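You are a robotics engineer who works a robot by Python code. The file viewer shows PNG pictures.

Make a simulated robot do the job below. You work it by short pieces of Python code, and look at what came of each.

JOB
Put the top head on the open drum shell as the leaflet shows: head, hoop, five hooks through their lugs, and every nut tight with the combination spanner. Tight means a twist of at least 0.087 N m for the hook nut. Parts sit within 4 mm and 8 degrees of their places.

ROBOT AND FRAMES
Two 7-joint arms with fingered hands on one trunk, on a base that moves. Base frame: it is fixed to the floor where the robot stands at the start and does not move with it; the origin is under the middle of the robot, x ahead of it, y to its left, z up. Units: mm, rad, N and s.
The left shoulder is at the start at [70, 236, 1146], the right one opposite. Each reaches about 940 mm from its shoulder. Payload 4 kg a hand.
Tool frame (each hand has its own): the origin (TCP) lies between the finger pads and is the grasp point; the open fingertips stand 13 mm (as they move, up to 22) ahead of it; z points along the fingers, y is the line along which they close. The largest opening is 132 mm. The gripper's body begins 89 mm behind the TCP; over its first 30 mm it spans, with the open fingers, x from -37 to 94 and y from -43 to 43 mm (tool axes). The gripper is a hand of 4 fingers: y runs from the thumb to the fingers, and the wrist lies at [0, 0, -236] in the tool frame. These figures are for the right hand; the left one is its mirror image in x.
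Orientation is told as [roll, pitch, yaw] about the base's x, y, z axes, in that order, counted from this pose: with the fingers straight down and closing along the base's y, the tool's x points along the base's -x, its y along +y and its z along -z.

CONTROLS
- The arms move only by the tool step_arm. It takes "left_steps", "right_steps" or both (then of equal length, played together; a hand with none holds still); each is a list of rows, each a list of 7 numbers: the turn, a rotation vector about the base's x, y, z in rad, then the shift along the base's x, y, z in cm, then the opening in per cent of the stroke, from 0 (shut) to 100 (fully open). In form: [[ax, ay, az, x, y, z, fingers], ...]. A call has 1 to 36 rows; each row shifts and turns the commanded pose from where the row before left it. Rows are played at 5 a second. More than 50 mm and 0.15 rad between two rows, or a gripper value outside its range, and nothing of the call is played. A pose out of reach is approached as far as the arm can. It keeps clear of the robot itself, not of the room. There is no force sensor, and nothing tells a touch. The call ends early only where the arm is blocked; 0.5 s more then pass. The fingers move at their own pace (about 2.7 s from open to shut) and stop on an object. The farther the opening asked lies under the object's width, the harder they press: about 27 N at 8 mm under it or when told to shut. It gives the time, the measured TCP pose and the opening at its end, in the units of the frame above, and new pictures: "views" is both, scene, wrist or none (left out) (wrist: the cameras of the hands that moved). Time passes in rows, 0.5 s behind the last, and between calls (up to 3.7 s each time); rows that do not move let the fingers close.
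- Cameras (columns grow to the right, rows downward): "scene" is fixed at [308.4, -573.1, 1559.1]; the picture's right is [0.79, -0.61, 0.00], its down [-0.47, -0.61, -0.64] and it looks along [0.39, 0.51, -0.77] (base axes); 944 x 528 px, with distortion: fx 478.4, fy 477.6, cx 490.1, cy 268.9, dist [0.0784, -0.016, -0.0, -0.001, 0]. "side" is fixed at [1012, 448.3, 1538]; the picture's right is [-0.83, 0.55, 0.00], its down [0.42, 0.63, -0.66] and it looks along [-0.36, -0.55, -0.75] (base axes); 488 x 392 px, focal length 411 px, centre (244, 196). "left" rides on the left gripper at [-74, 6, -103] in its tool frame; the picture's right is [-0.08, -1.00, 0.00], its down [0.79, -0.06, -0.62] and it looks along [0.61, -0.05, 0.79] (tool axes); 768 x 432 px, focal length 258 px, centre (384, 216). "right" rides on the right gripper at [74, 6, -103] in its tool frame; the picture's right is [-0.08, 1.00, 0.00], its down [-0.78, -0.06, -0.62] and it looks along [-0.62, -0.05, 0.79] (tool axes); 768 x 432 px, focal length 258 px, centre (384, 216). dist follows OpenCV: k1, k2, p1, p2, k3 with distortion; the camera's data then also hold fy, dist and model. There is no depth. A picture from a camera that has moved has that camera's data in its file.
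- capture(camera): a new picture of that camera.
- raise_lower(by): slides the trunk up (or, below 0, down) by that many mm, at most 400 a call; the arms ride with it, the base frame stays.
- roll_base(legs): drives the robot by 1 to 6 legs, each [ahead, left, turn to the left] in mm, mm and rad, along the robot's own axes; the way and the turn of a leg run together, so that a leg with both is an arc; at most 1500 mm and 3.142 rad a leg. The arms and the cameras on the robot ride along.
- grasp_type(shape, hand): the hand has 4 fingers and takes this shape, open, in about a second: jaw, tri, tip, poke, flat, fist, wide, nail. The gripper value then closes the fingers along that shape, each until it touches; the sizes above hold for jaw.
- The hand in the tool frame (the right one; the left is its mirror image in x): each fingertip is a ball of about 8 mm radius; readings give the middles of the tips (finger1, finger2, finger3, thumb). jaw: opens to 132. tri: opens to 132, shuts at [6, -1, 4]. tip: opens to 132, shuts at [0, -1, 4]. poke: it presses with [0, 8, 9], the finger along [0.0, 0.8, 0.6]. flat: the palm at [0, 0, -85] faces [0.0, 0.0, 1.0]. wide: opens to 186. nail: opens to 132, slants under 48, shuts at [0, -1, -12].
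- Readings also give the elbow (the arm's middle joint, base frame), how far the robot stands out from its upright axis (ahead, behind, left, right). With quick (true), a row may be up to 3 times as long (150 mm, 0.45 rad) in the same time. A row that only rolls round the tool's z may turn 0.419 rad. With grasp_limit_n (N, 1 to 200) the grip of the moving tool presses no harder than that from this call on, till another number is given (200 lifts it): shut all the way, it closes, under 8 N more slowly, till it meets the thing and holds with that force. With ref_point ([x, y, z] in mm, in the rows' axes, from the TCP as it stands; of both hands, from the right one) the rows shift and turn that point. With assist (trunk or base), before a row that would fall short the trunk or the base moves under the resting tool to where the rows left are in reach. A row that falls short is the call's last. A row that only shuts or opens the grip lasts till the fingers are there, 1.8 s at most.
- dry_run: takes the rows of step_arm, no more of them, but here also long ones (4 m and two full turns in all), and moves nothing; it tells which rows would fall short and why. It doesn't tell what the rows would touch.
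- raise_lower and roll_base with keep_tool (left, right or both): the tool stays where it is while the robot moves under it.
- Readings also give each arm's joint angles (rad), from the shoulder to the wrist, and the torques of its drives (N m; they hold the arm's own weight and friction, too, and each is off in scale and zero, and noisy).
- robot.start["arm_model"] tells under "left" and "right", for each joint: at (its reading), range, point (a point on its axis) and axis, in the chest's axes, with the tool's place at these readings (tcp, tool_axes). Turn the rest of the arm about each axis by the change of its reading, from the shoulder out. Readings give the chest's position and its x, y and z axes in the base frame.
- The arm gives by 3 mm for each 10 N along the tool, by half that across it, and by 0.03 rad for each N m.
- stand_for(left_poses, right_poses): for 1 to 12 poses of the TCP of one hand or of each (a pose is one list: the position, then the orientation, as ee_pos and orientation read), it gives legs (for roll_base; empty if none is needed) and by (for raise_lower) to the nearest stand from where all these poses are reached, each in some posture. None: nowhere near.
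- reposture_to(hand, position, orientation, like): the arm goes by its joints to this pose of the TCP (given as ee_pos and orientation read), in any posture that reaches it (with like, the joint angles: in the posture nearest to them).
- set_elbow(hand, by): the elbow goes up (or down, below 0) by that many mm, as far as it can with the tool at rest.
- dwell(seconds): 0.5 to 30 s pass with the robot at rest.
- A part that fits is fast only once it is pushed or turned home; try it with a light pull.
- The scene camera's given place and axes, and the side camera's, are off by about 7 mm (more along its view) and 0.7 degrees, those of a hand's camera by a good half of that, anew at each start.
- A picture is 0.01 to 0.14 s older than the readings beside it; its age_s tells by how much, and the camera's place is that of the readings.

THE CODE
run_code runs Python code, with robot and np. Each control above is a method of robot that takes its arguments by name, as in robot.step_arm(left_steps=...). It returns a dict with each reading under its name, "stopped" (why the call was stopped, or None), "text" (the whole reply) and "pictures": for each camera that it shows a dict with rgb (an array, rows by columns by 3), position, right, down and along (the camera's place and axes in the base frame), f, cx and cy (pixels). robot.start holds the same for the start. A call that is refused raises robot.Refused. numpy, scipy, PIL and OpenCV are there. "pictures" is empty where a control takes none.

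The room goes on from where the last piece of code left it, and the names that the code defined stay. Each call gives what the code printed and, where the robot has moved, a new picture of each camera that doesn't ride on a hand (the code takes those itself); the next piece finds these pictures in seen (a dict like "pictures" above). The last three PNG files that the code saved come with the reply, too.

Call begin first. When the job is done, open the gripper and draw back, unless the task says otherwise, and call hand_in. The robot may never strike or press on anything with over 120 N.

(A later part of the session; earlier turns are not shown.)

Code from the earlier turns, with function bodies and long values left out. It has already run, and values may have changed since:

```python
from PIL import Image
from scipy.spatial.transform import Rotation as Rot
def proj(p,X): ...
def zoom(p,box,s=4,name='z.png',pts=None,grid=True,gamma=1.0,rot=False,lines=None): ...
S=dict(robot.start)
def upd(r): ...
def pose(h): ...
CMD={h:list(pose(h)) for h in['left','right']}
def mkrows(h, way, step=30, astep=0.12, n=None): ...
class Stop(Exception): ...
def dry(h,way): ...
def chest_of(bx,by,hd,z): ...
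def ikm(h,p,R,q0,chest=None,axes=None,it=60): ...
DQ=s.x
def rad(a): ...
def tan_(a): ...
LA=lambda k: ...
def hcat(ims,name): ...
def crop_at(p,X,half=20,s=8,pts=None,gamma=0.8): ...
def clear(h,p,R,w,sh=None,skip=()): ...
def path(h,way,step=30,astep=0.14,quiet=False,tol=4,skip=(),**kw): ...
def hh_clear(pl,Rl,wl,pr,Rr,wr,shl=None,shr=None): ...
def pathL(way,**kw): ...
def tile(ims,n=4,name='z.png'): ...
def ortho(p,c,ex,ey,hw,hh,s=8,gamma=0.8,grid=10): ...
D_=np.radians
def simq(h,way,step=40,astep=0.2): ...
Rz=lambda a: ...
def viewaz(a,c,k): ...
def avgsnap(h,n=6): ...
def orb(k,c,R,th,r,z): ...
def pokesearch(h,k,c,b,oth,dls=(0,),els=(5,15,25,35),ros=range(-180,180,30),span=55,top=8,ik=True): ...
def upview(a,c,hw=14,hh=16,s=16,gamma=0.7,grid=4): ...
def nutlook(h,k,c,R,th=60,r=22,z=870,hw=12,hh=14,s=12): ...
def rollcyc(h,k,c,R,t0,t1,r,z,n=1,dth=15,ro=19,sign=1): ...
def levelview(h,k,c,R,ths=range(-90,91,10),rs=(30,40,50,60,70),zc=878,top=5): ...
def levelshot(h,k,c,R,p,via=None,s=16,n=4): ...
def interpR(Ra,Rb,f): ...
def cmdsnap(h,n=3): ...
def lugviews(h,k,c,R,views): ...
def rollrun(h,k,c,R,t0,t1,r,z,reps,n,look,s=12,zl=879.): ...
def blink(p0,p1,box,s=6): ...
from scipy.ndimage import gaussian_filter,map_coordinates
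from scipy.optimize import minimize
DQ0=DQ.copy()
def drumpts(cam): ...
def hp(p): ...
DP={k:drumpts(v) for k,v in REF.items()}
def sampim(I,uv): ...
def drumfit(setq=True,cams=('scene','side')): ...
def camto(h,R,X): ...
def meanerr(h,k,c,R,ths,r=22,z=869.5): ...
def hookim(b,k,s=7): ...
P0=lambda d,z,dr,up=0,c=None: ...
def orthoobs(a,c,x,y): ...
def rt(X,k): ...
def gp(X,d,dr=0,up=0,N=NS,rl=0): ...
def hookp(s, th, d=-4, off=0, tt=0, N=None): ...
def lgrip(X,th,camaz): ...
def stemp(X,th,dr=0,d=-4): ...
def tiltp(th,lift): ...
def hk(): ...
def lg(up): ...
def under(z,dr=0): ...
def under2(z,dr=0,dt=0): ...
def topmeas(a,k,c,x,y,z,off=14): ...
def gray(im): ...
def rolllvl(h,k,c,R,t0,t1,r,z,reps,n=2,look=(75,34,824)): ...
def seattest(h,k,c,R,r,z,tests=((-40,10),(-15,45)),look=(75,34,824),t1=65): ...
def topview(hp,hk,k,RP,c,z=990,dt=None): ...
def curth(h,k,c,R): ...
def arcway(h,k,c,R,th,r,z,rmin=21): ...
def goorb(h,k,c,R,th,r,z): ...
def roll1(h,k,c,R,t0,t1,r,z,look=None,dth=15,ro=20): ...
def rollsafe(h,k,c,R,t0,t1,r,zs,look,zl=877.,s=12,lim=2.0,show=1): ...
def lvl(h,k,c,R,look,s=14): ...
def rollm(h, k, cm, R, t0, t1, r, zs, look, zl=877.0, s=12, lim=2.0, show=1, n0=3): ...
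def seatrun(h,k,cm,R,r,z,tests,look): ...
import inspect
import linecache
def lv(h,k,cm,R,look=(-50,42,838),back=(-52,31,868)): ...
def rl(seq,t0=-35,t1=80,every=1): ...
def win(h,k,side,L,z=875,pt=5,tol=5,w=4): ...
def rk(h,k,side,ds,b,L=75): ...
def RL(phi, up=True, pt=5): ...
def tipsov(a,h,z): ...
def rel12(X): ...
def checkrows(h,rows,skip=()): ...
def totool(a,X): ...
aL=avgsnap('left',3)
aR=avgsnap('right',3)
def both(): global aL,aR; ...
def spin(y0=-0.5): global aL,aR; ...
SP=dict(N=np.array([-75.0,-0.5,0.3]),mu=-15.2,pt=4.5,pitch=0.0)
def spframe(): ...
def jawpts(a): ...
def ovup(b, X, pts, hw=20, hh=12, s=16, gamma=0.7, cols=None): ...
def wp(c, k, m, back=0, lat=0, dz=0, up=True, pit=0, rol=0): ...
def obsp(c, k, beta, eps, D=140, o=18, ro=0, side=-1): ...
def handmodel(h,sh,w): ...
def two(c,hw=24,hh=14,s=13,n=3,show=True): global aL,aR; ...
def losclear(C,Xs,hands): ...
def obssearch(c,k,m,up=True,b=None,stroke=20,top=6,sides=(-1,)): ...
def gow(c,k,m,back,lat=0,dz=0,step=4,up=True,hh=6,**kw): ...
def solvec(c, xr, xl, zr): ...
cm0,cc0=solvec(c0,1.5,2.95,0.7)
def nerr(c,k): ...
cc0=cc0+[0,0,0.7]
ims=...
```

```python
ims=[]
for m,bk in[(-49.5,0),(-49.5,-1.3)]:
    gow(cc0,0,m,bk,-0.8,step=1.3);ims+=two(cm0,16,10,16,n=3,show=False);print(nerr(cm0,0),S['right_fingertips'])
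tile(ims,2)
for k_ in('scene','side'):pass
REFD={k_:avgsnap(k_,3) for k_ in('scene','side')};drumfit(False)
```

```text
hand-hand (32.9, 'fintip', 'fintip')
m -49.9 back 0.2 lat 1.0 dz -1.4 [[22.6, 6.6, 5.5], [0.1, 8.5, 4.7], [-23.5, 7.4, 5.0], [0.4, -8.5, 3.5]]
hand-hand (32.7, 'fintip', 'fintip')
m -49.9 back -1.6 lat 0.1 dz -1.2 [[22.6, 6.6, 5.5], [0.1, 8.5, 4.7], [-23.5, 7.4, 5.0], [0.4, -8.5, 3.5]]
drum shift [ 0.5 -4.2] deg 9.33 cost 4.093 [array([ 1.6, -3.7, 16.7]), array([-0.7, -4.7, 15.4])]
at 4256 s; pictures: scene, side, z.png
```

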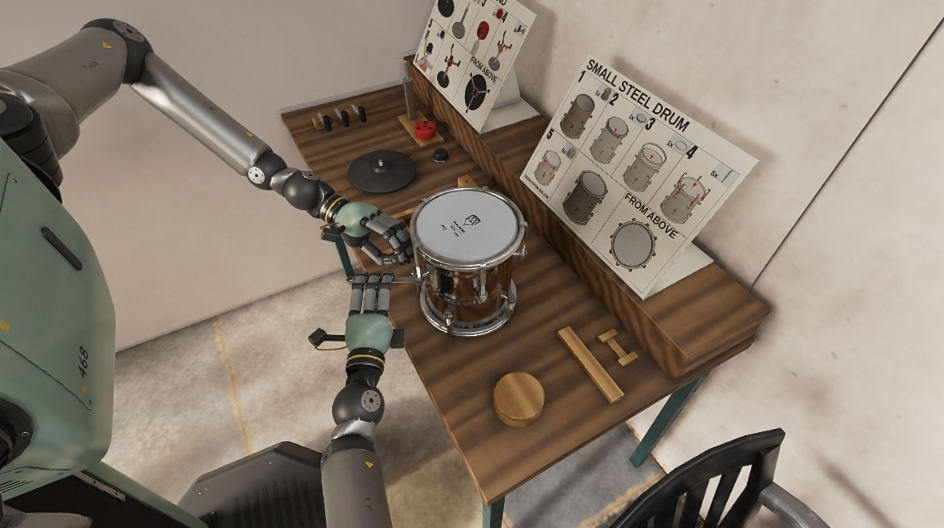

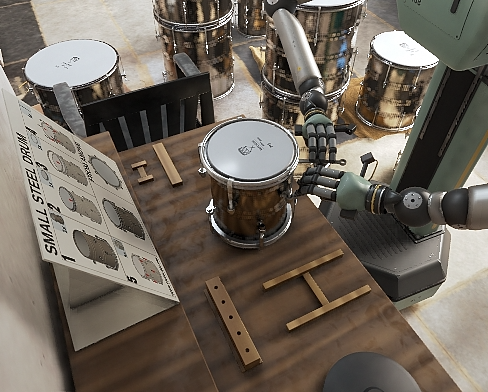

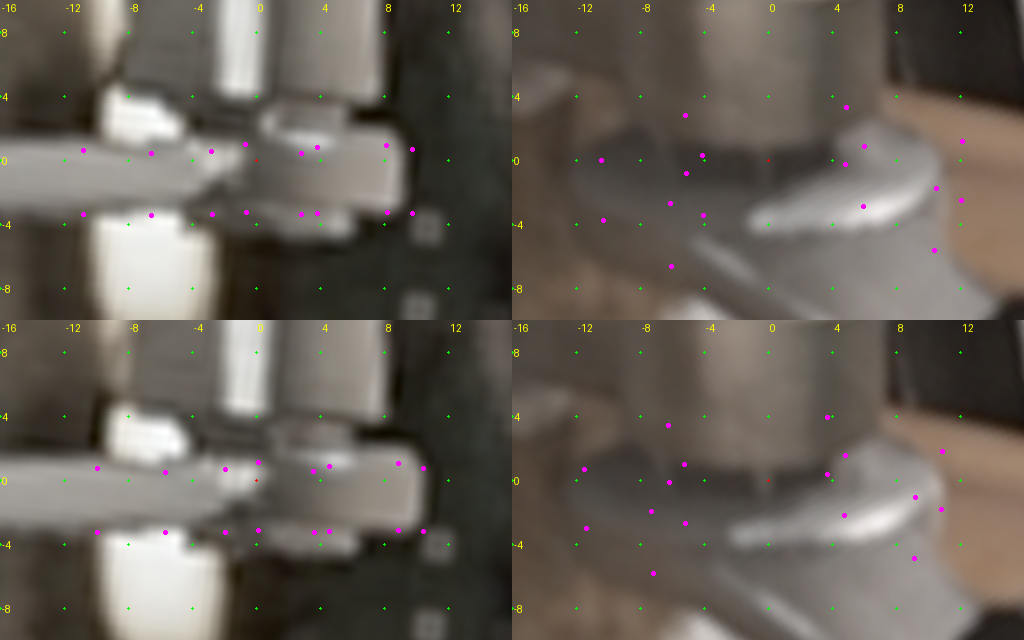

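```python
print({k_:(DP[k_].shape,np.round(DP[k_].min(0)),np.round(DP[k_].max(0))) for k_ in DP});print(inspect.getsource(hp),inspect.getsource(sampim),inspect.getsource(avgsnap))
def dref():
    global DRF
    DRF={}
    for k_ in('scene','side'):
        a=avgsnap(k_,3);c=np.r_[DQ0[:2],0];Q=(DP[k_]-c)@Rz(DQ[4]-DQ0[4]).T+np.r_[DQ[:2],0];DRF[k_]=(Q,sampim(hp(a),proj(a,Q)))
    DRF['c']=np.r_[DQ[:2],0];DRF['g']=gray(Image.fromarray(avgsnap('right',3)['rgb']));DRF['x']=np.zeros(3)
def dmove(n=2):
    N={k_:avgsnap(k_,n) for k_ in('scene','side')};I={k_:hp(v) for k_,v in N.items()};c=DRF['c']
    def cost(x):
        s=0
        for k_ in N:
            Q=(DRF[k_][0]-c)@Rz(x[2]/100).T+c+[x[0],x[1],0];d=sampim(I[k_],proj(N[k_],Q))-DRF[k_][1];s+=np.log1p((d/0.1)**2).mean()
        return s
    x0=DRF['x'];r=minimize(cost,x0,method='Nelder-Mead',options=dict(initial_simplex=x0+np.r_[np.zeros((1,3)),0.7*np.eye(3)],xatol=0.02,fatol=1e-4));DRF['x']=r.x
    return np.r_[np.round(r.x[:2],2),round(np.degrees(r.x[2]/100),2)]
def gripim(a):return zoom(a,(355,55,415,335),4,None,gamma=0.7).rotate(90,expand=True)
dref();print(dmove())
def stroke(cc,k,ms,bk=0,lat=0,up=True,cm=None,lim=0.7):
    ims=[]
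    for m in ms:
        gow(cc,k,m,bk,lat,step=3,up=up);two(cm,16,10,9,n=2,show=False);d=dmove();print(m,nerr(cm,k),'drum',d,S['right_fingertips'][0],S['right_fingertips'][2])
        J=jawpts(aR);im=Image.new('RGB',(1120+288,240));im.paste(gripim(aR),(0,0));im.paste(ovup(aL,cm,J,16,13,9),(1120,0));ims.append(im)
        if abs(d[2])>lim:print('drum turns');break
    tile(ims,1)
A_=LA(0)+D_(-49.5);cs0=cc0-1.0*rad(A_)-0.8*tan_(A_)
stroke(cs0,0,[-49.5,-45.5,-41.5],cm=cm0)
```

```text
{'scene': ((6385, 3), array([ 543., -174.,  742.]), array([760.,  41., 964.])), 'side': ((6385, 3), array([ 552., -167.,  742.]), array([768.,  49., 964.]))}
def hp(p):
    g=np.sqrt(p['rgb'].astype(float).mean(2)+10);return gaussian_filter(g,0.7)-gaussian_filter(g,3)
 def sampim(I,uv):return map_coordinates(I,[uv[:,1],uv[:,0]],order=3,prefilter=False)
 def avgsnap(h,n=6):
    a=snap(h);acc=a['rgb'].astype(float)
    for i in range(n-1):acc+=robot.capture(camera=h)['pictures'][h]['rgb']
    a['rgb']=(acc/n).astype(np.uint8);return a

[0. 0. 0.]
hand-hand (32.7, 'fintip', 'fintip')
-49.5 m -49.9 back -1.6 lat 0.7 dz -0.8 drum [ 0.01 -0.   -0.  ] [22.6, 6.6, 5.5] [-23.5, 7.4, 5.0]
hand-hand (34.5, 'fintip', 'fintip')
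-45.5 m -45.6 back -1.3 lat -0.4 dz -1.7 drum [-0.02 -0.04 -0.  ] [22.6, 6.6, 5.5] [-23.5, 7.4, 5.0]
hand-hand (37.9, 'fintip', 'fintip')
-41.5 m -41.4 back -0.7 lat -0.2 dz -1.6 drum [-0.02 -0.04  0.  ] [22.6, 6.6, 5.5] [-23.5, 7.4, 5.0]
at 4258 s; pictures: scene, side, z.png
```

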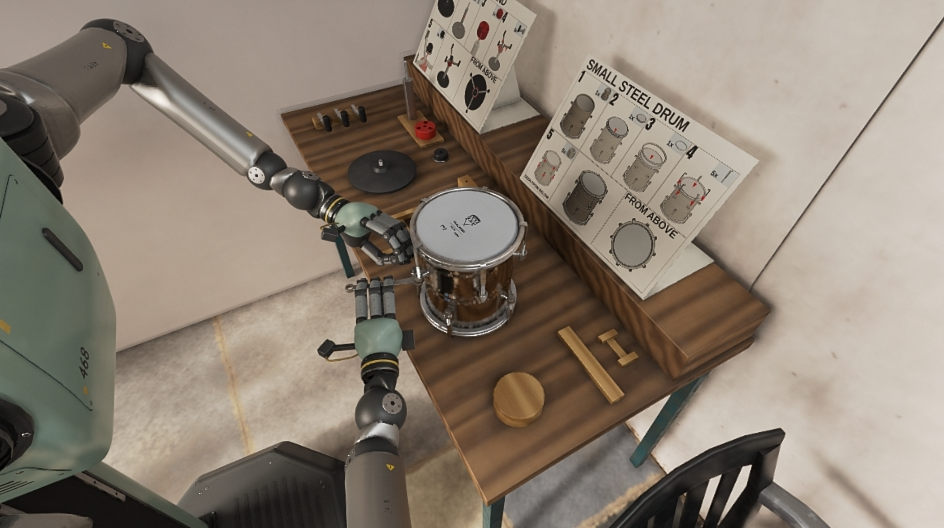

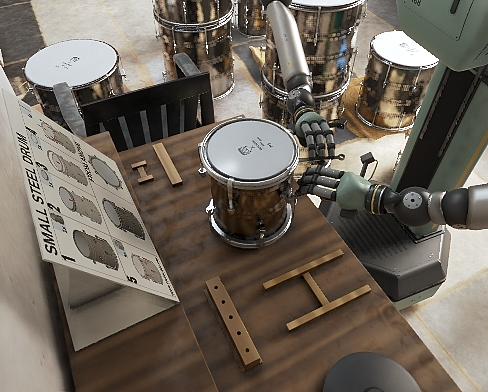

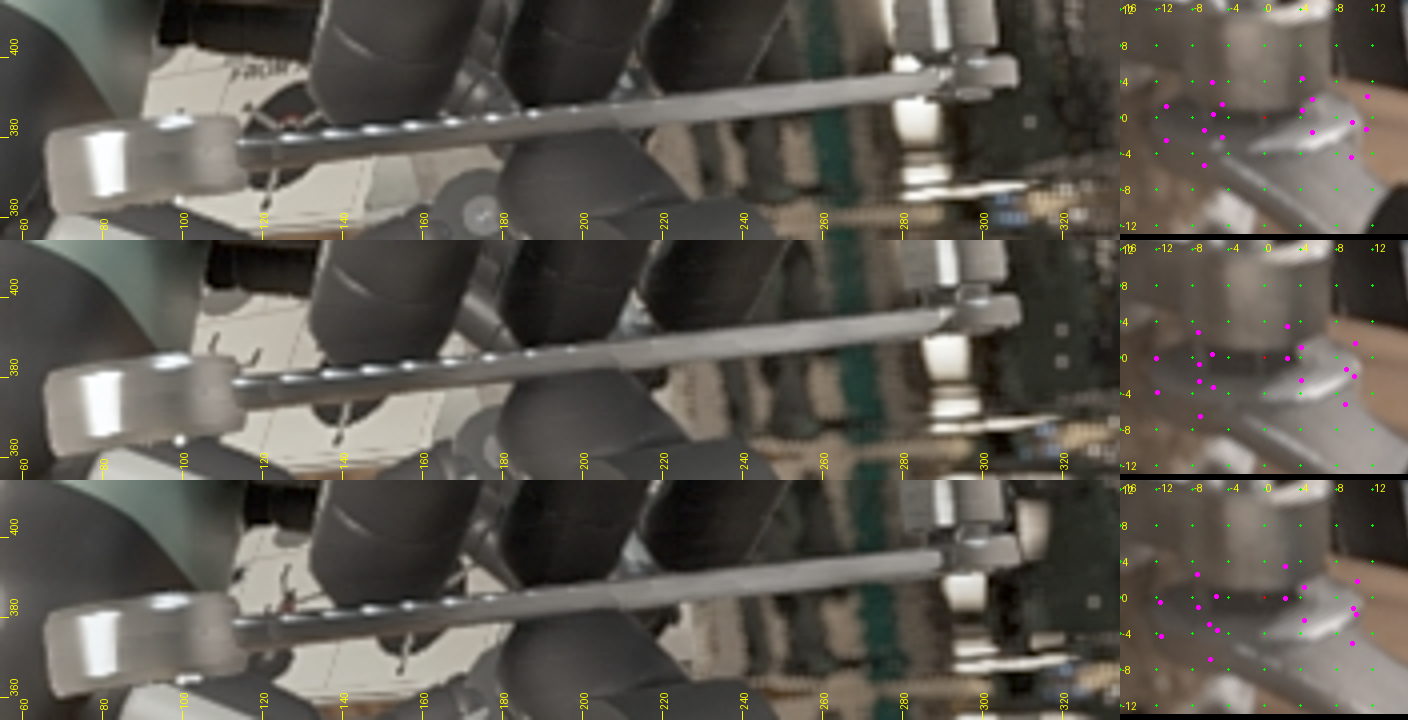

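```python
def pathR(way,**kw):
    return _pathR(way,**kw)
_src=None
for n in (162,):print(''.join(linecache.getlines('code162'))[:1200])
```

```text
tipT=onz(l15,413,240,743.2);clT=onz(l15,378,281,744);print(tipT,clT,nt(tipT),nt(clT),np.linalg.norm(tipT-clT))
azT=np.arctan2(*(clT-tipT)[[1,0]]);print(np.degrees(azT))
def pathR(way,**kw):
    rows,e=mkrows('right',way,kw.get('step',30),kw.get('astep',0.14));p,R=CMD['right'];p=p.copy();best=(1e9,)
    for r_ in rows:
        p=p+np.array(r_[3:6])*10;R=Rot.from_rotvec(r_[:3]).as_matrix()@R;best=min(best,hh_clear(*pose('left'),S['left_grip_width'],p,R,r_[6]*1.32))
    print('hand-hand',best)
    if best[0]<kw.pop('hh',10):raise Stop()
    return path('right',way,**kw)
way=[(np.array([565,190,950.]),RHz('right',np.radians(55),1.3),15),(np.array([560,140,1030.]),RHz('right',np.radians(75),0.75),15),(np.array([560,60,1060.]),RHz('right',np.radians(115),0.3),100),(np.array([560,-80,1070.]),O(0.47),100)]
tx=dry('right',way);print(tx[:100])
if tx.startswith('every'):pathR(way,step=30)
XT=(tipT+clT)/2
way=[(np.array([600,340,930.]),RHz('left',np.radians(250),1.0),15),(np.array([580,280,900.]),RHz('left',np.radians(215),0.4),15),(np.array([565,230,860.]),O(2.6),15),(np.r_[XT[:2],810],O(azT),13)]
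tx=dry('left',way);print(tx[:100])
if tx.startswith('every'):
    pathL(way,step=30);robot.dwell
at 4258 s; pictures: none, as the robot has not moved
```

```python
def pathR(way,**kw):
    rows,e=mkrows('right',way,kw.get('step',30),kw.get('astep',0.14));p,R=CMD['right'];p=p.copy();best=(1e9,)
    for r_ in rows:
        p=p+np.array(r_[3:6])*10;R=Rot.from_rotvec(r_[:3]).as_matrix()@R;best=min(best,hh_clear(*pose('left'),S['left_grip_width'],p,R,r_[6]*1.32))
    if best[0]<15:print('hand-hand',best)
    if best[0]<kw.pop('hh',10):raise Stop()
    return path('right',way,**kw)
stroke(cs0,0,[-37.5,-33.5,-29.5,-25.5],cm=cm0)
```

```text
-37.5 m -37.8 back -1.1 lat 0.0 dz -0.9 drum [-0.02 -0.04  0.  ] [22.6, 6.6, 5.5] [-23.5, 7.4, 5.0]
-33.5 m -33.5 back -1.0 lat 0.4 dz -1.1 drum [-0.03 -0.04  0.01] [22.6, 6.6, 5.5] [-23.5, 7.4, 5.0]
-29.5 m -29.6 back -0.8 lat 0.2 dz -1.4 drum [-0.02 -0.05  0.01] [22.6, 6.6, 5.5] [-23.5, 7.4, 5.0]
-25.5 m -25.6 back -0.4 lat 0.4 dz -1.3 drum [-0.03 -0.04  0.01] [22.6, 6.6, 5.5] [-23.5, 7.4, 5.0]
at 4261 s; pictures: scene, side, z.png
```

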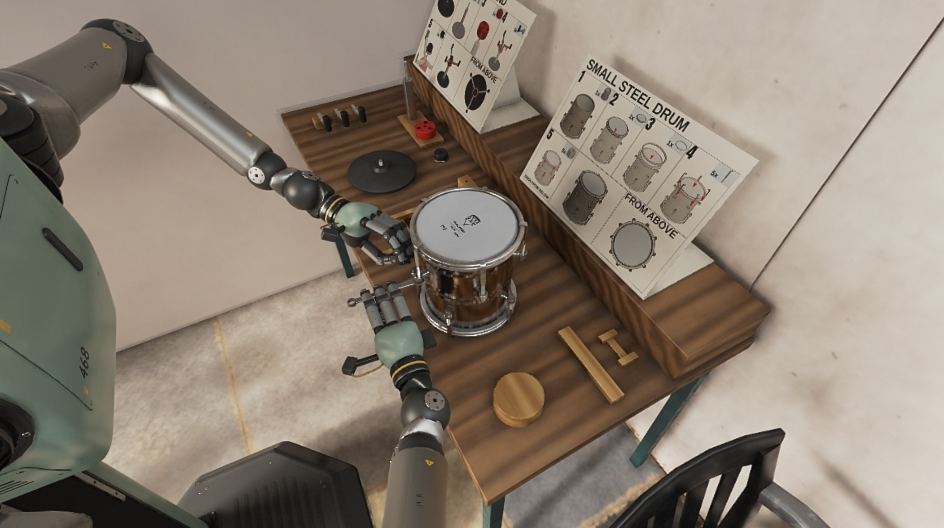

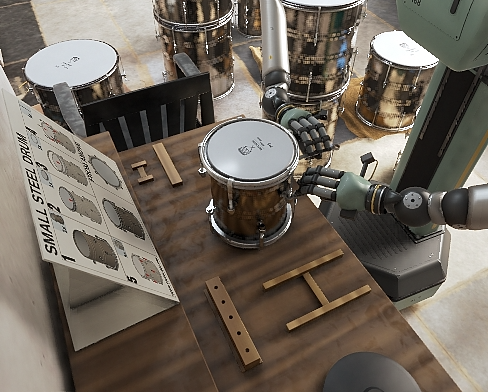

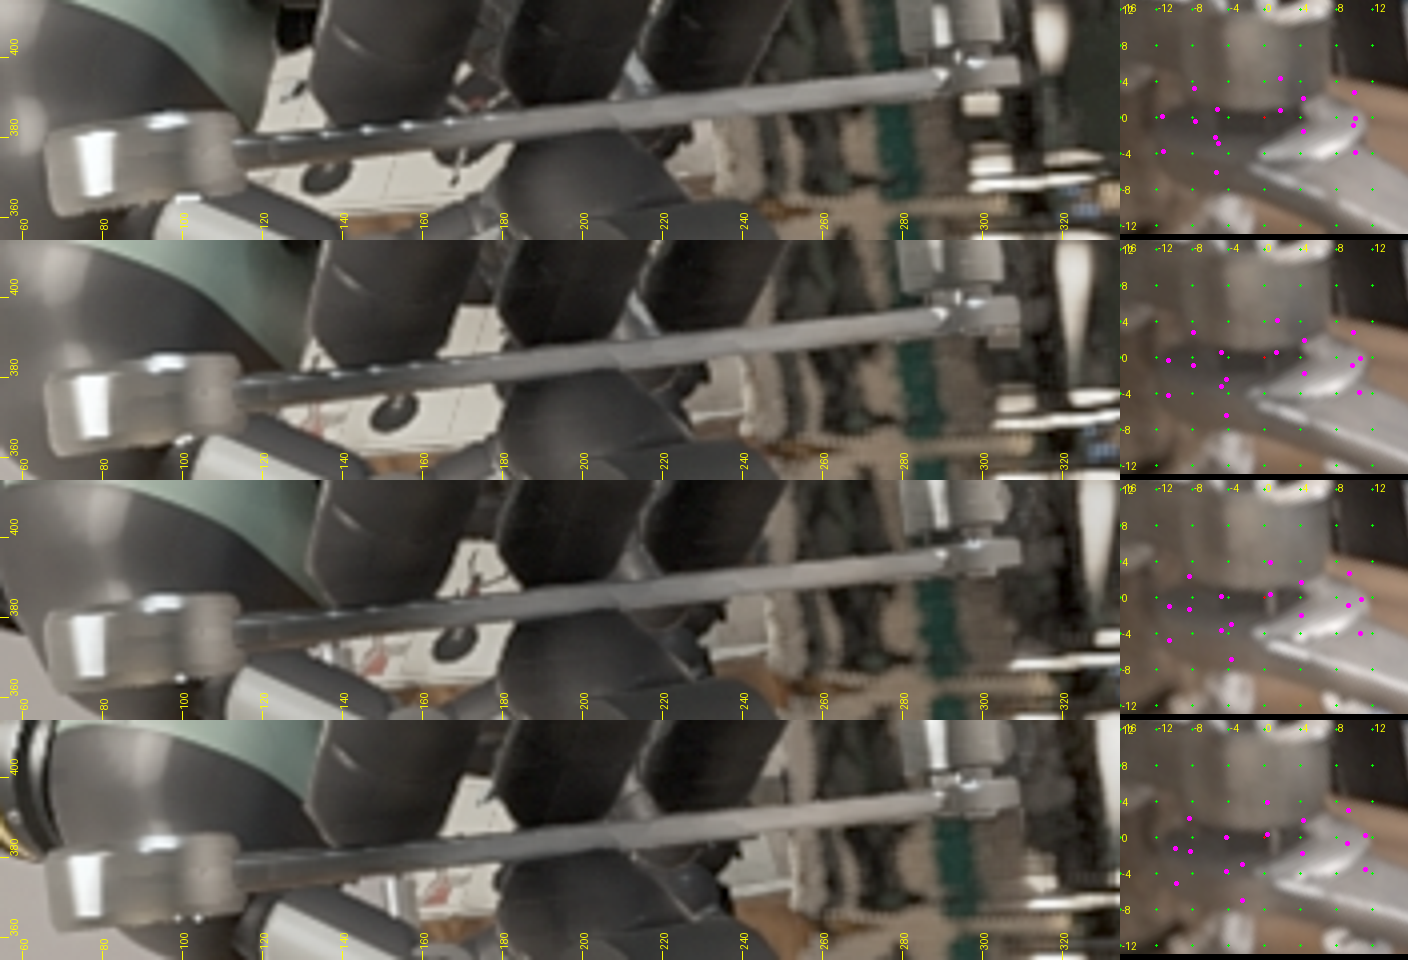

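```python
aL=avgsnap('left',3);aR=avgsnap('right',3);sc=avgsnap('scene',4)
X=np.r_[cm0[:2],925]
hcat([ovup(aR,X,[],22,55,7),ovup(aL,X,[],22,55,7),crop_at(sc,np.r_[cm0[:2],940],28,13)],'z.png')
```

```text
at 4261 s; pictures: z.png
```

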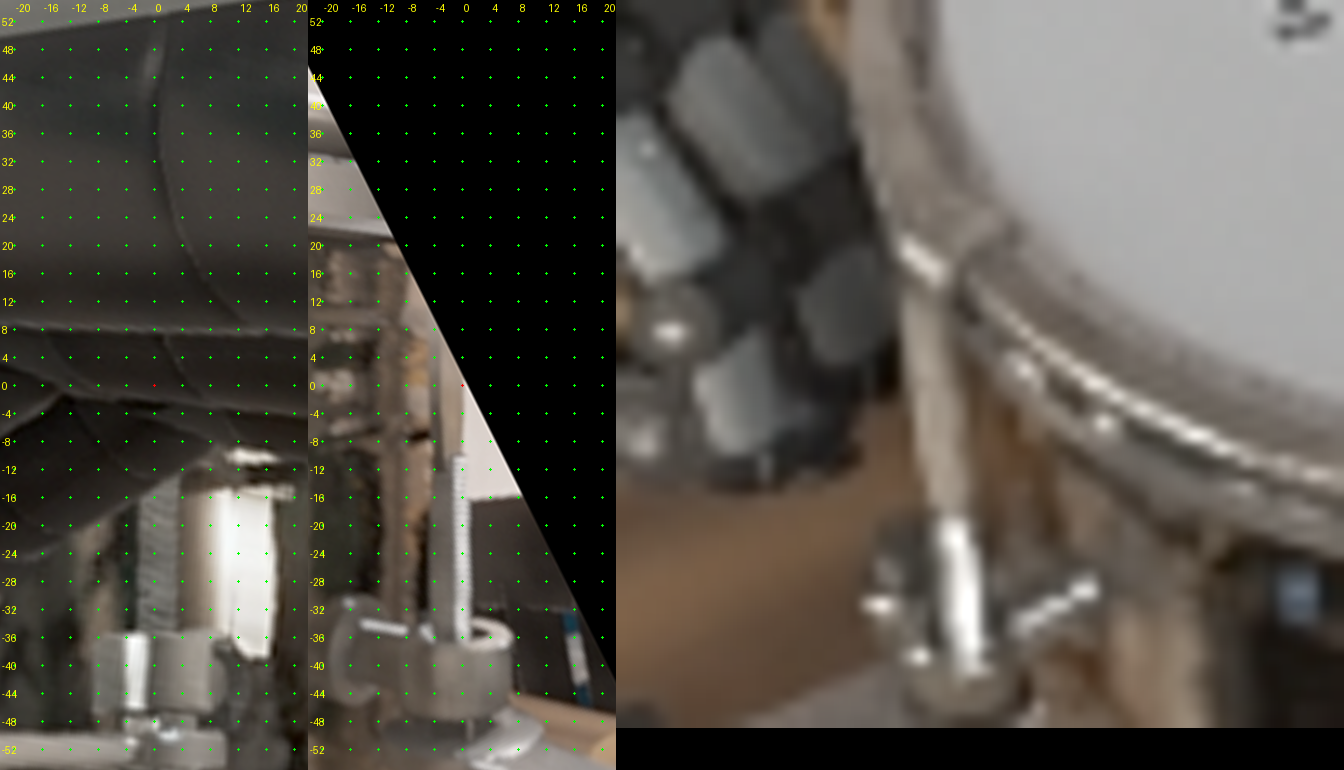

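```python
def clawp(k):return np.r_[DQ[:2],964]+101*rad(LA(k))
def topsearch(k,avoid=(),top=4,b=None):
    X=clawp(k);ch=chest_of(*(b or (*S['robot x, y, heading'],S['chest position'][2])));res=[]
    for az in range(0,360,30):
      for o in(10,):
       for D in(140,):
        for tilt in(0,20):
            # camera looks down, leaning by tilt along the radial; the hand lies toward azimuth az
            l=-np.array([0,0,1.])*np.cos(D_(tilt))-rad(LA(k))*np.sin(D_(tilt));C=X-D*l;s=rad(D_(az));s=s-l*(s@l);s/=np.linalg.norm(s)
            z=l*np.cos(D_(o))-s*np.sin(D_(o));x=s*np.cos(D_(o))+l*np.sin(D_(o));R=np.c_[x,np.cross(z,x),z];p=C-R@np.array([-74,6,-103.])
            c1=clear('left',p,R,0,sh='jaw')[0];hh=min([hh_clear(p,R,0,pr,Rr,4,shl='jaw')[0] for pr,Rr in avoid]+[999])
            if c1<10 or hh<12:continue
            q,mg,j=ikm('left',p,R,np.array(S['left_joint angles']),*ch,it=60)
            if mg>0.05:res.append((round(float(mg),2),az,tilt,c1,hh,np.round(q,1).tolist(),p,R))
    res.sort(key=lambda r:-r[0]);return res[:top]
rs=topsearch(0,[wp(cs0,0,m) for m in(-55,-25,0,25)],top=8)
for r in rs:print(r[:6])
```

```text
(0.35, 30, 20, 23.4, 103.6, [2.2, 0.6, -2.1, 1.9, -1.1, 0.3, 2.1])
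(0.35, 240, 0, 23.6, 51.2, [2.3, 0.0, -2.2, 1.7, -1.1, 0.6, -0.3])
(0.34, 0, 20, 26.9, 96.8, [2.2, 0.4, -2.2, 1.8, -1.1, 0.4, 1.6])
(0.34, 60, 20, 17.1, 91.7, [2.2, 0.7, -2.0, 2.1, -1.1, 0.1, 2.6])
(0.33, 330, 20, 25.1, 84.5, [2.3, 0.2, -2.2, 1.7, -1.1, 0.4, 1.1])
(0.32, 270, 20, 16.9, 51.4, [2.3, 0.0, -2.2, 1.8, -1.1, 0.3, 0.3])
(0.32, 300, 20, 20.2, 71.1, [2.3, 0.1, -2.2, 1.7, -1.1, 0.4, 0.7])
(0.29, 270, 0, 11.3, 53.9, [2.2, -0.0, -2.3, 1.5, -1.1, 0.7, 0.0])
at 4261 s; pictures: none, as the robot has not moved
```

```python
def topp(k,az,tilt=5,D=140,o=10):
    X=clawp(k);l=-np.array([0,0,1.])*np.cos(D_(tilt))-rad(LA(k))*np.sin(D_(tilt));C=X-D*l;s=rad(D_(az));s=s-l*(s@l);s/=np.linalg.norm(s)
    z=l*np.cos(D_(o))-s*np.sin(D_(o));x=s*np.cos(D_(o))+l*np.sin(D_(o));R=np.c_[x,np.cross(z,x),z];return C-R@np.array([-74,6,-103.]),R
pt_,Rt_=topp(0,0,5,140);p0_,R0_=CMD['left']
wl=[(p0_+[-25,35,10],R0_),(p0_+[-25,50,110],interpR(R0_,Rt_,0.3)),(pt_+[-10,30,40],interpR(R0_,Rt_,0.8)),(pt_,Rt_)];print(simq('left',wl),dry('left',wl)[:40])
pathL(wl,step=25,quiet=True);upd(robot.dwell(seconds=0.5))
def clawim(k,n=3,h='left',s=12):
    a=avgsnap(h,n);X=np.r_[DQ[:2],963]+98.4*rad(LA(k));return a,ortho(a,X,-tan_(LA(k)),rad(LA(k)),15,15,s=s,grid=5,gamma=0.7)
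a,im=clawim(0,s=20);print(rt(a['position'],0));im.save('z.png');Image.fromarray(a['rgb']).save('l.png')
```

```text
((0.28, 5, 8), (101, 'shell', 24), array([ 2.17,  0.25, -2.24,  1.46, -1.16,  0.71,  1.34])) every row is in reach
left fingertips at
hand-hand (57.7, 'fintip', 'fintip')
[  -1.1    4.5 1102.1]
at 4266 s; pictures: scene, side, z.png, l.png
```

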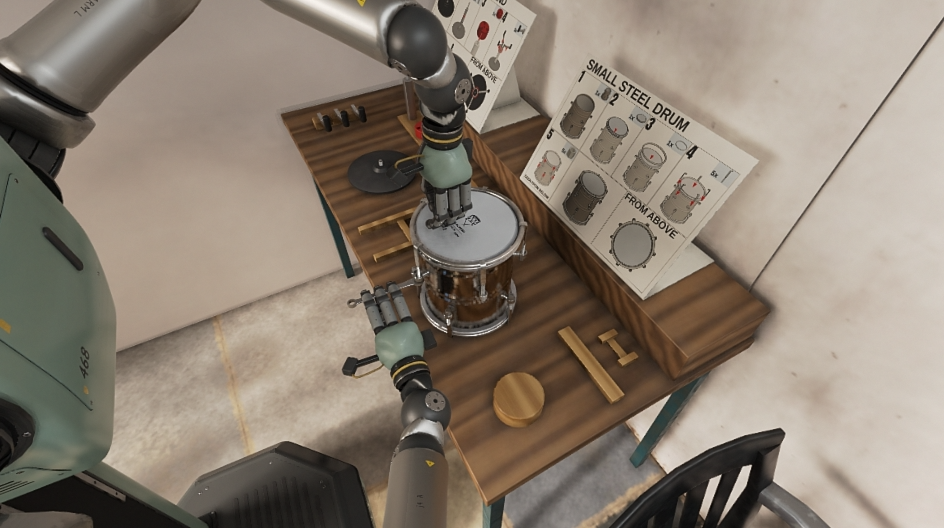

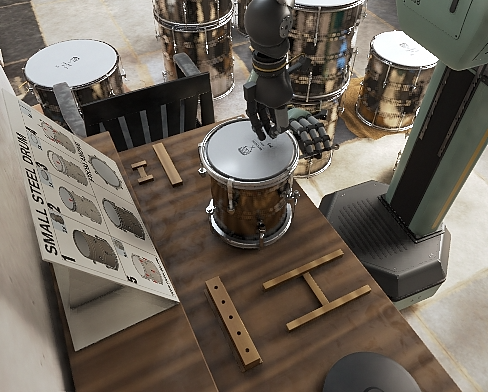

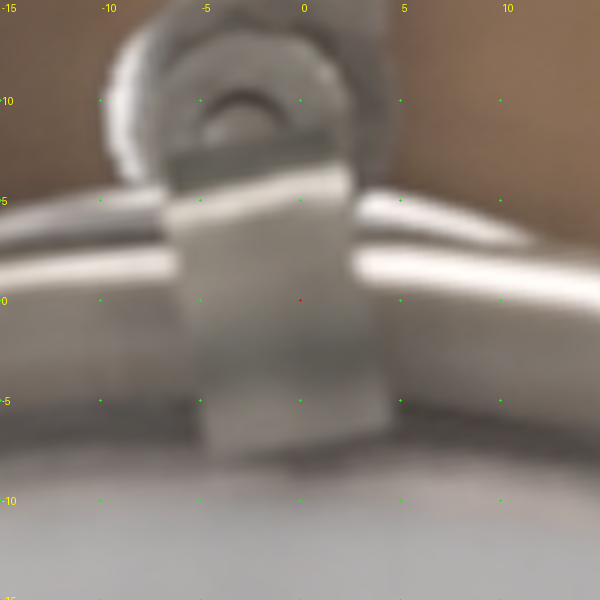

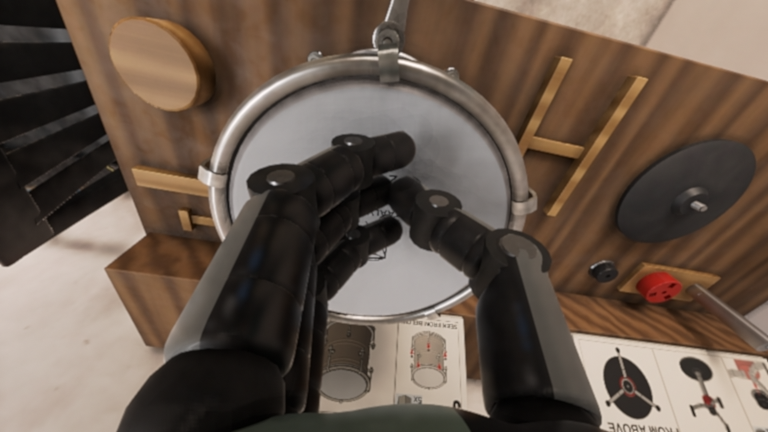

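```python
def strokeT(cc,k,ms,bk=0,lat=0,up=True,cm=None,lim=0.7,first=True):
    global aR
    ims=[]
    for m in ms:
        gow(cc,k,m,bk,lat,step=3,up=up);aR=avgsnap('right',2);d=dmove();print(m,nerr(cm,k),'drum',d)
        im=Image.new('RGB',(1120+270,270));im.paste(gripim(aR),(0,0));im.paste(clawim(k,2,s=9)[1],(1120,0));ims.append(im)
        if abs(d[2])>lim:print('drum turns');break
    tile(ims,1)
dref();strokeT(cs0,0,[-25.5,-21.5,-17.5],cm=cm0)
```

```text
-25.5 m -25.6 back -1.7 lat 0.5 dz -1.2 drum [ 0.  0. -0.]
-21.5 m -21.6 back -1.2 lat 0.9 dz -0.7 drum [ 0.01 -0.01 -0.  ]
-17.5 m -17.3 back -0.6 lat 1.1 dz -0.1 drum [ 0.01 -0.01 -0.01]
at 4268 s; pictures: scene, side, z.png
```

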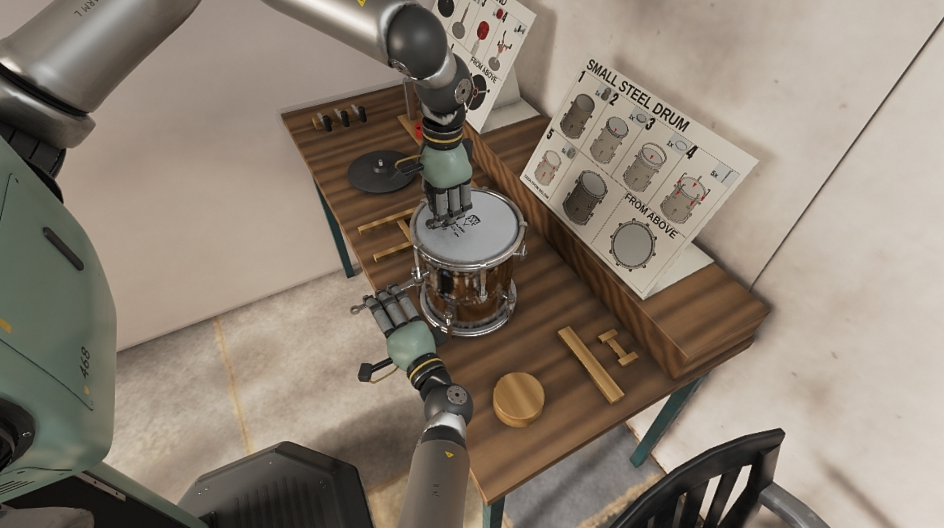

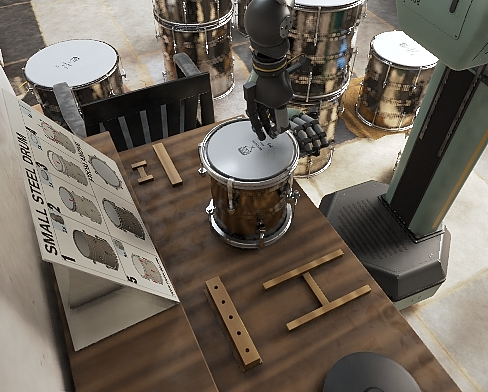

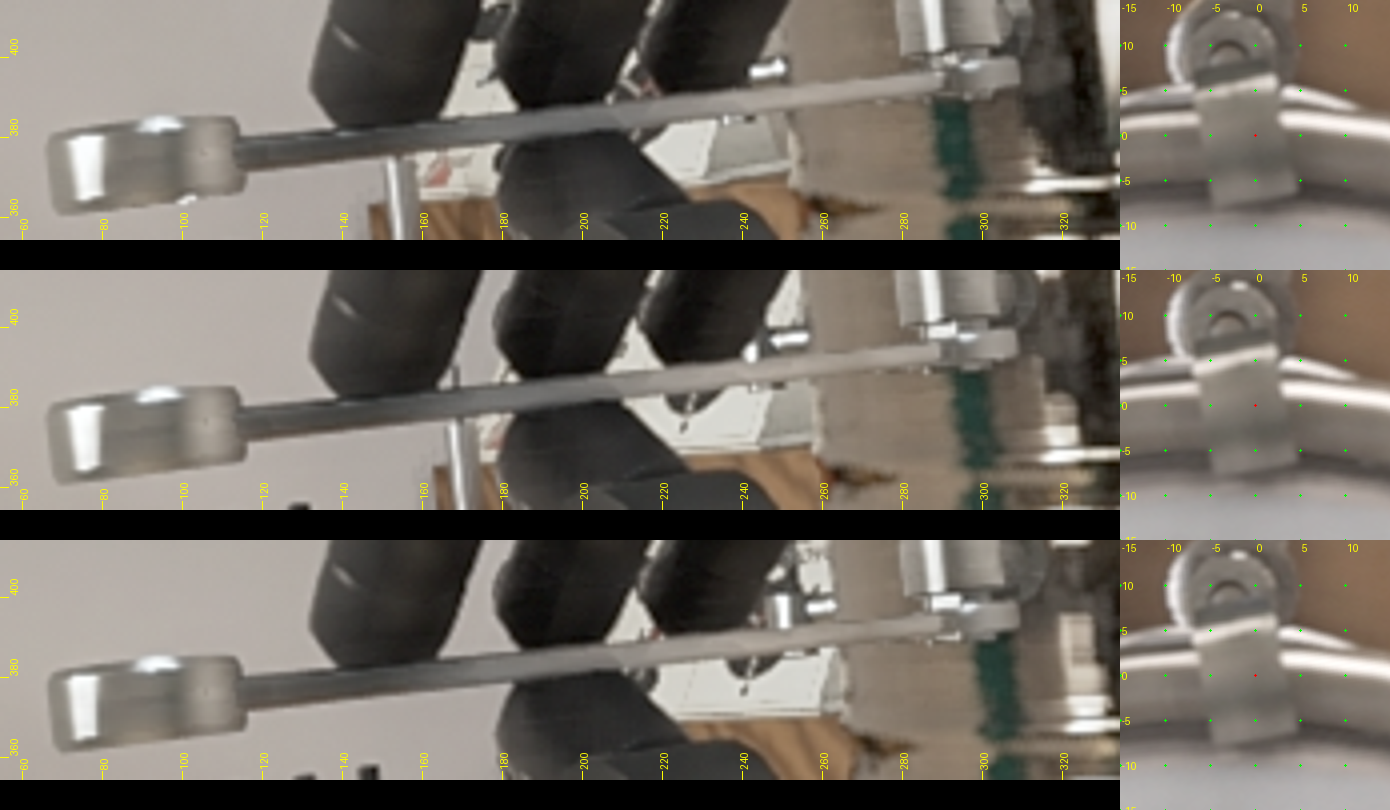

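```python
def clawang(a,k,c=None):
    # twist of the claw's two long edges (deg, CCW +) and its sideways place, from the gradient in a plan view
    X=np.r_[DQ[:2],964]+98.4*rad(LA(k));ex,ey=-tan_(LA(k)),rad(LA(k));g=gaussian_filter(np.sqrt(a['rgb'].astype(float).mean(2)+10),0.5);best=[]
    ys=np.linspace(-6,5.5,24)
    for th in np.arange(-16,16.1,0.5):
        xs=np.arange(-12,12.01,0.1);u=np.array([np.cos(D_(th)),np.sin(D_(th))]);v=np.array([-u[1],u[0]])
        P=xs[:,None,None]*u+ys[None,:,None]*v;Q=X+P[...,:1]*ex+P[...,1:]*ey;I=sampim(g,proj(a,Q.reshape(-1,3))).reshape(len(xs),-1)
        Gd=np.sqrt(np.abs(np.gradient(I,axis=0))+1e-4).mean(1);s=Gd[:-93]+Gd[93:];i=s.argmax();best.append((s[i],th,xs[i]+4.65))
    b=max(best);return b[1],round(b[2],1)
def strokeT(cc,k,ms,bk=0,lat=0,up=True,cm=None,lim=0.7,first=True):
    global aR
    ims=[]
    for m in ms:
        gow(cc,k,m,bk,lat,step=3,up=up);aR=avgsnap('right',2);d=dmove();a,ci=clawim(k,2,s=9);print(m,nerr(cm,k),'drum',d,'claw',clawang(a,k))
        im=Image.new('RGB',(1120+270,270));im.paste(gripim(aR),(0,0));im.paste(ci,(1120,0));ims.append(im)
        if abs(d[2])>lim:print('drum turns');break
    tile(ims,1)
strokeT(cs0,0,[-17.5,-23,-27,-31,-35],cm=cm0)
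```

```text
-17.5 m -17.3 back -0.6 lat 1.2 dz -0.2 drum [ 0.   -0.   -0.01] claw (np.float64(12.0), np.float64(-1.4))
-23 m -22.8 back -0.2 lat 0.6 dz -1.2 drum [-0.    0.01 -0.01] claw (np.float64(9.5), np.float64(-1.2))
-27 m -27.0 back -0.2 lat 0.6 dz -1.4 drum [-0.01  0.   -0.  ] claw (np.float64(6.5), np.float64(-1.0))
-31 m -31.1 back -0.3 lat 1.5 dz -1.3 drum [-0.    0.01 -0.  ] claw (np.float64(3.5), np.float64(-0.9))
-35 m -34.7 back -0.5 lat 1.0 dz -1.1 drum [-0.    0.01 -0.  ] claw (np.float64(-2.0), np.float64(-1.0))
at 4272 s; pictures: scene, side, z.png
```

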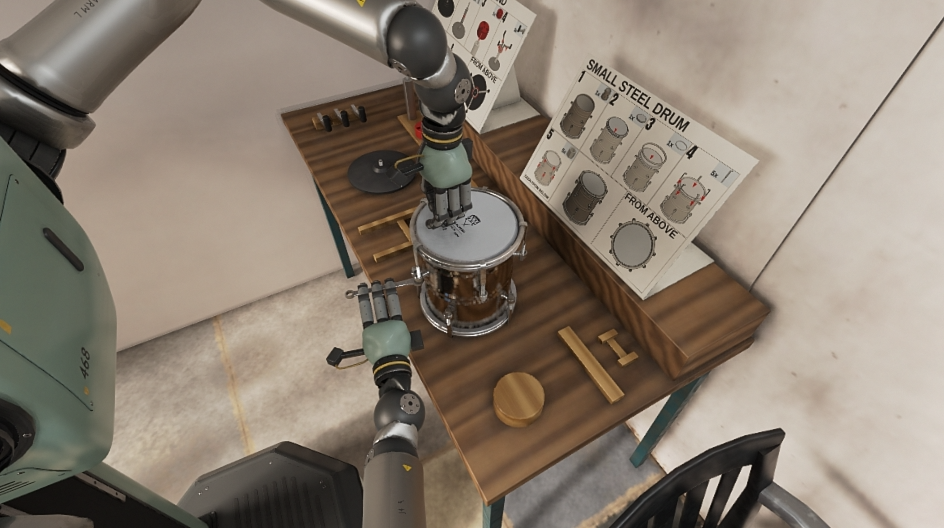

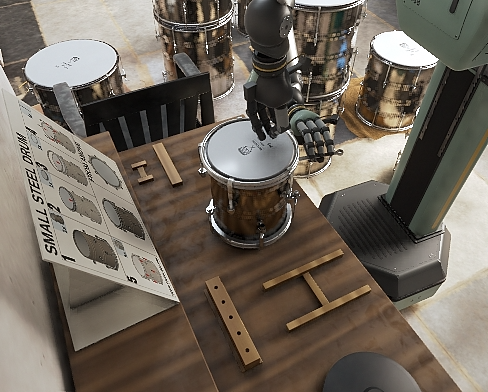

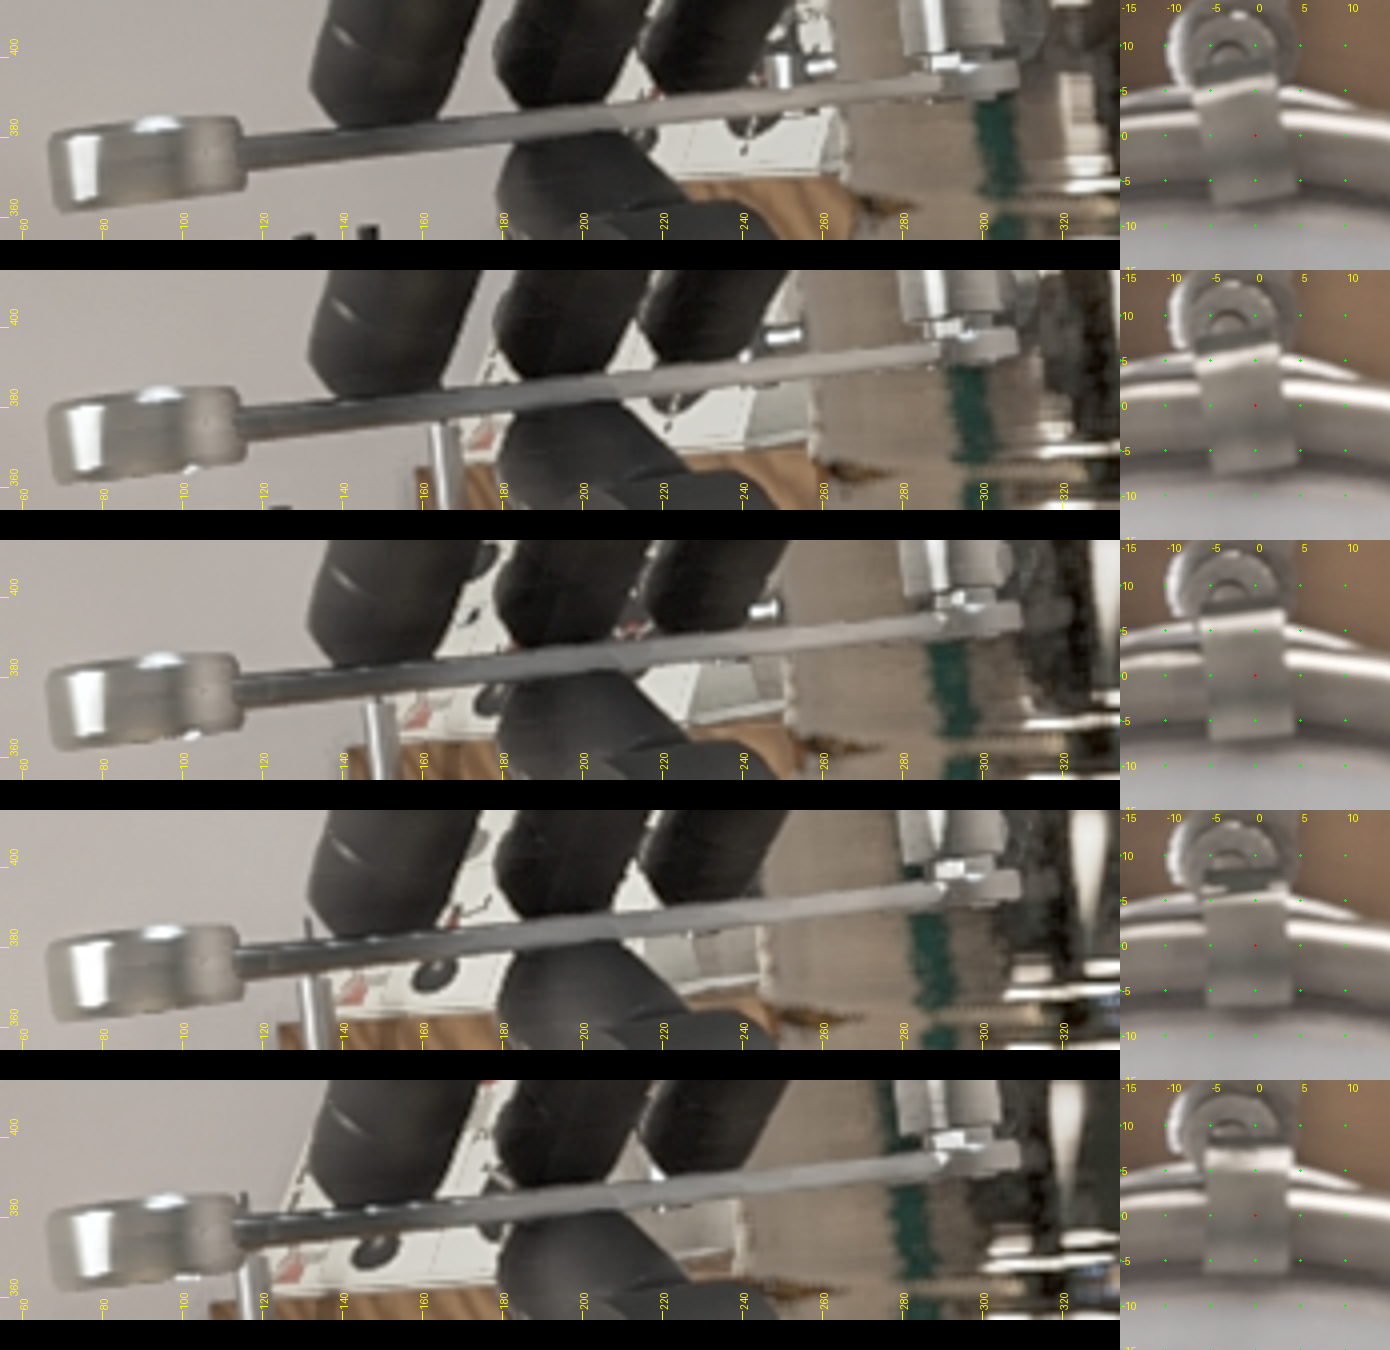

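```python
cs0=cs0-0.5*tan_(LA(0)+D_(-20))+[0,0,0.3]
gow(cs0,0,-25,0,0,step=3)
strokeT(cs0,0,[-17,-13,-9,-5,-1],cm=cm0)
```

```text
-17 m -17.1 back -1.3 lat 1.4 dz -0.6 drum [-0.   -0.03 -0.  ] claw (np.float64(7.5), np.float64(-1.4))
-13 m -13.0 back -0.2 lat -0.4 dz -1.5 drum [-0.01 -0.02 -0.01] claw (np.float64(7.5), np.float64(-1.4))
-9 m -9.1 back -1.7 lat 0.6 dz 0.5 drum [-0.03 -0.03 -0.01] claw (np.float64(8.0), np.float64(-1.4))
-5 m -4.9 back -0.5 lat 0.2 dz -0.1 drum [-0.02 -0.01 -0.02] claw (np.float64(8.0), np.float64(-1.3))
-1 m -1.1 back -0.6 lat 0.6 dz 0.5 drum [-0.02 -0.   -0.01] claw (np.float64(8.0), np.float64(-1.3))
at 4277 s; pictures: scene, side, z.png
```

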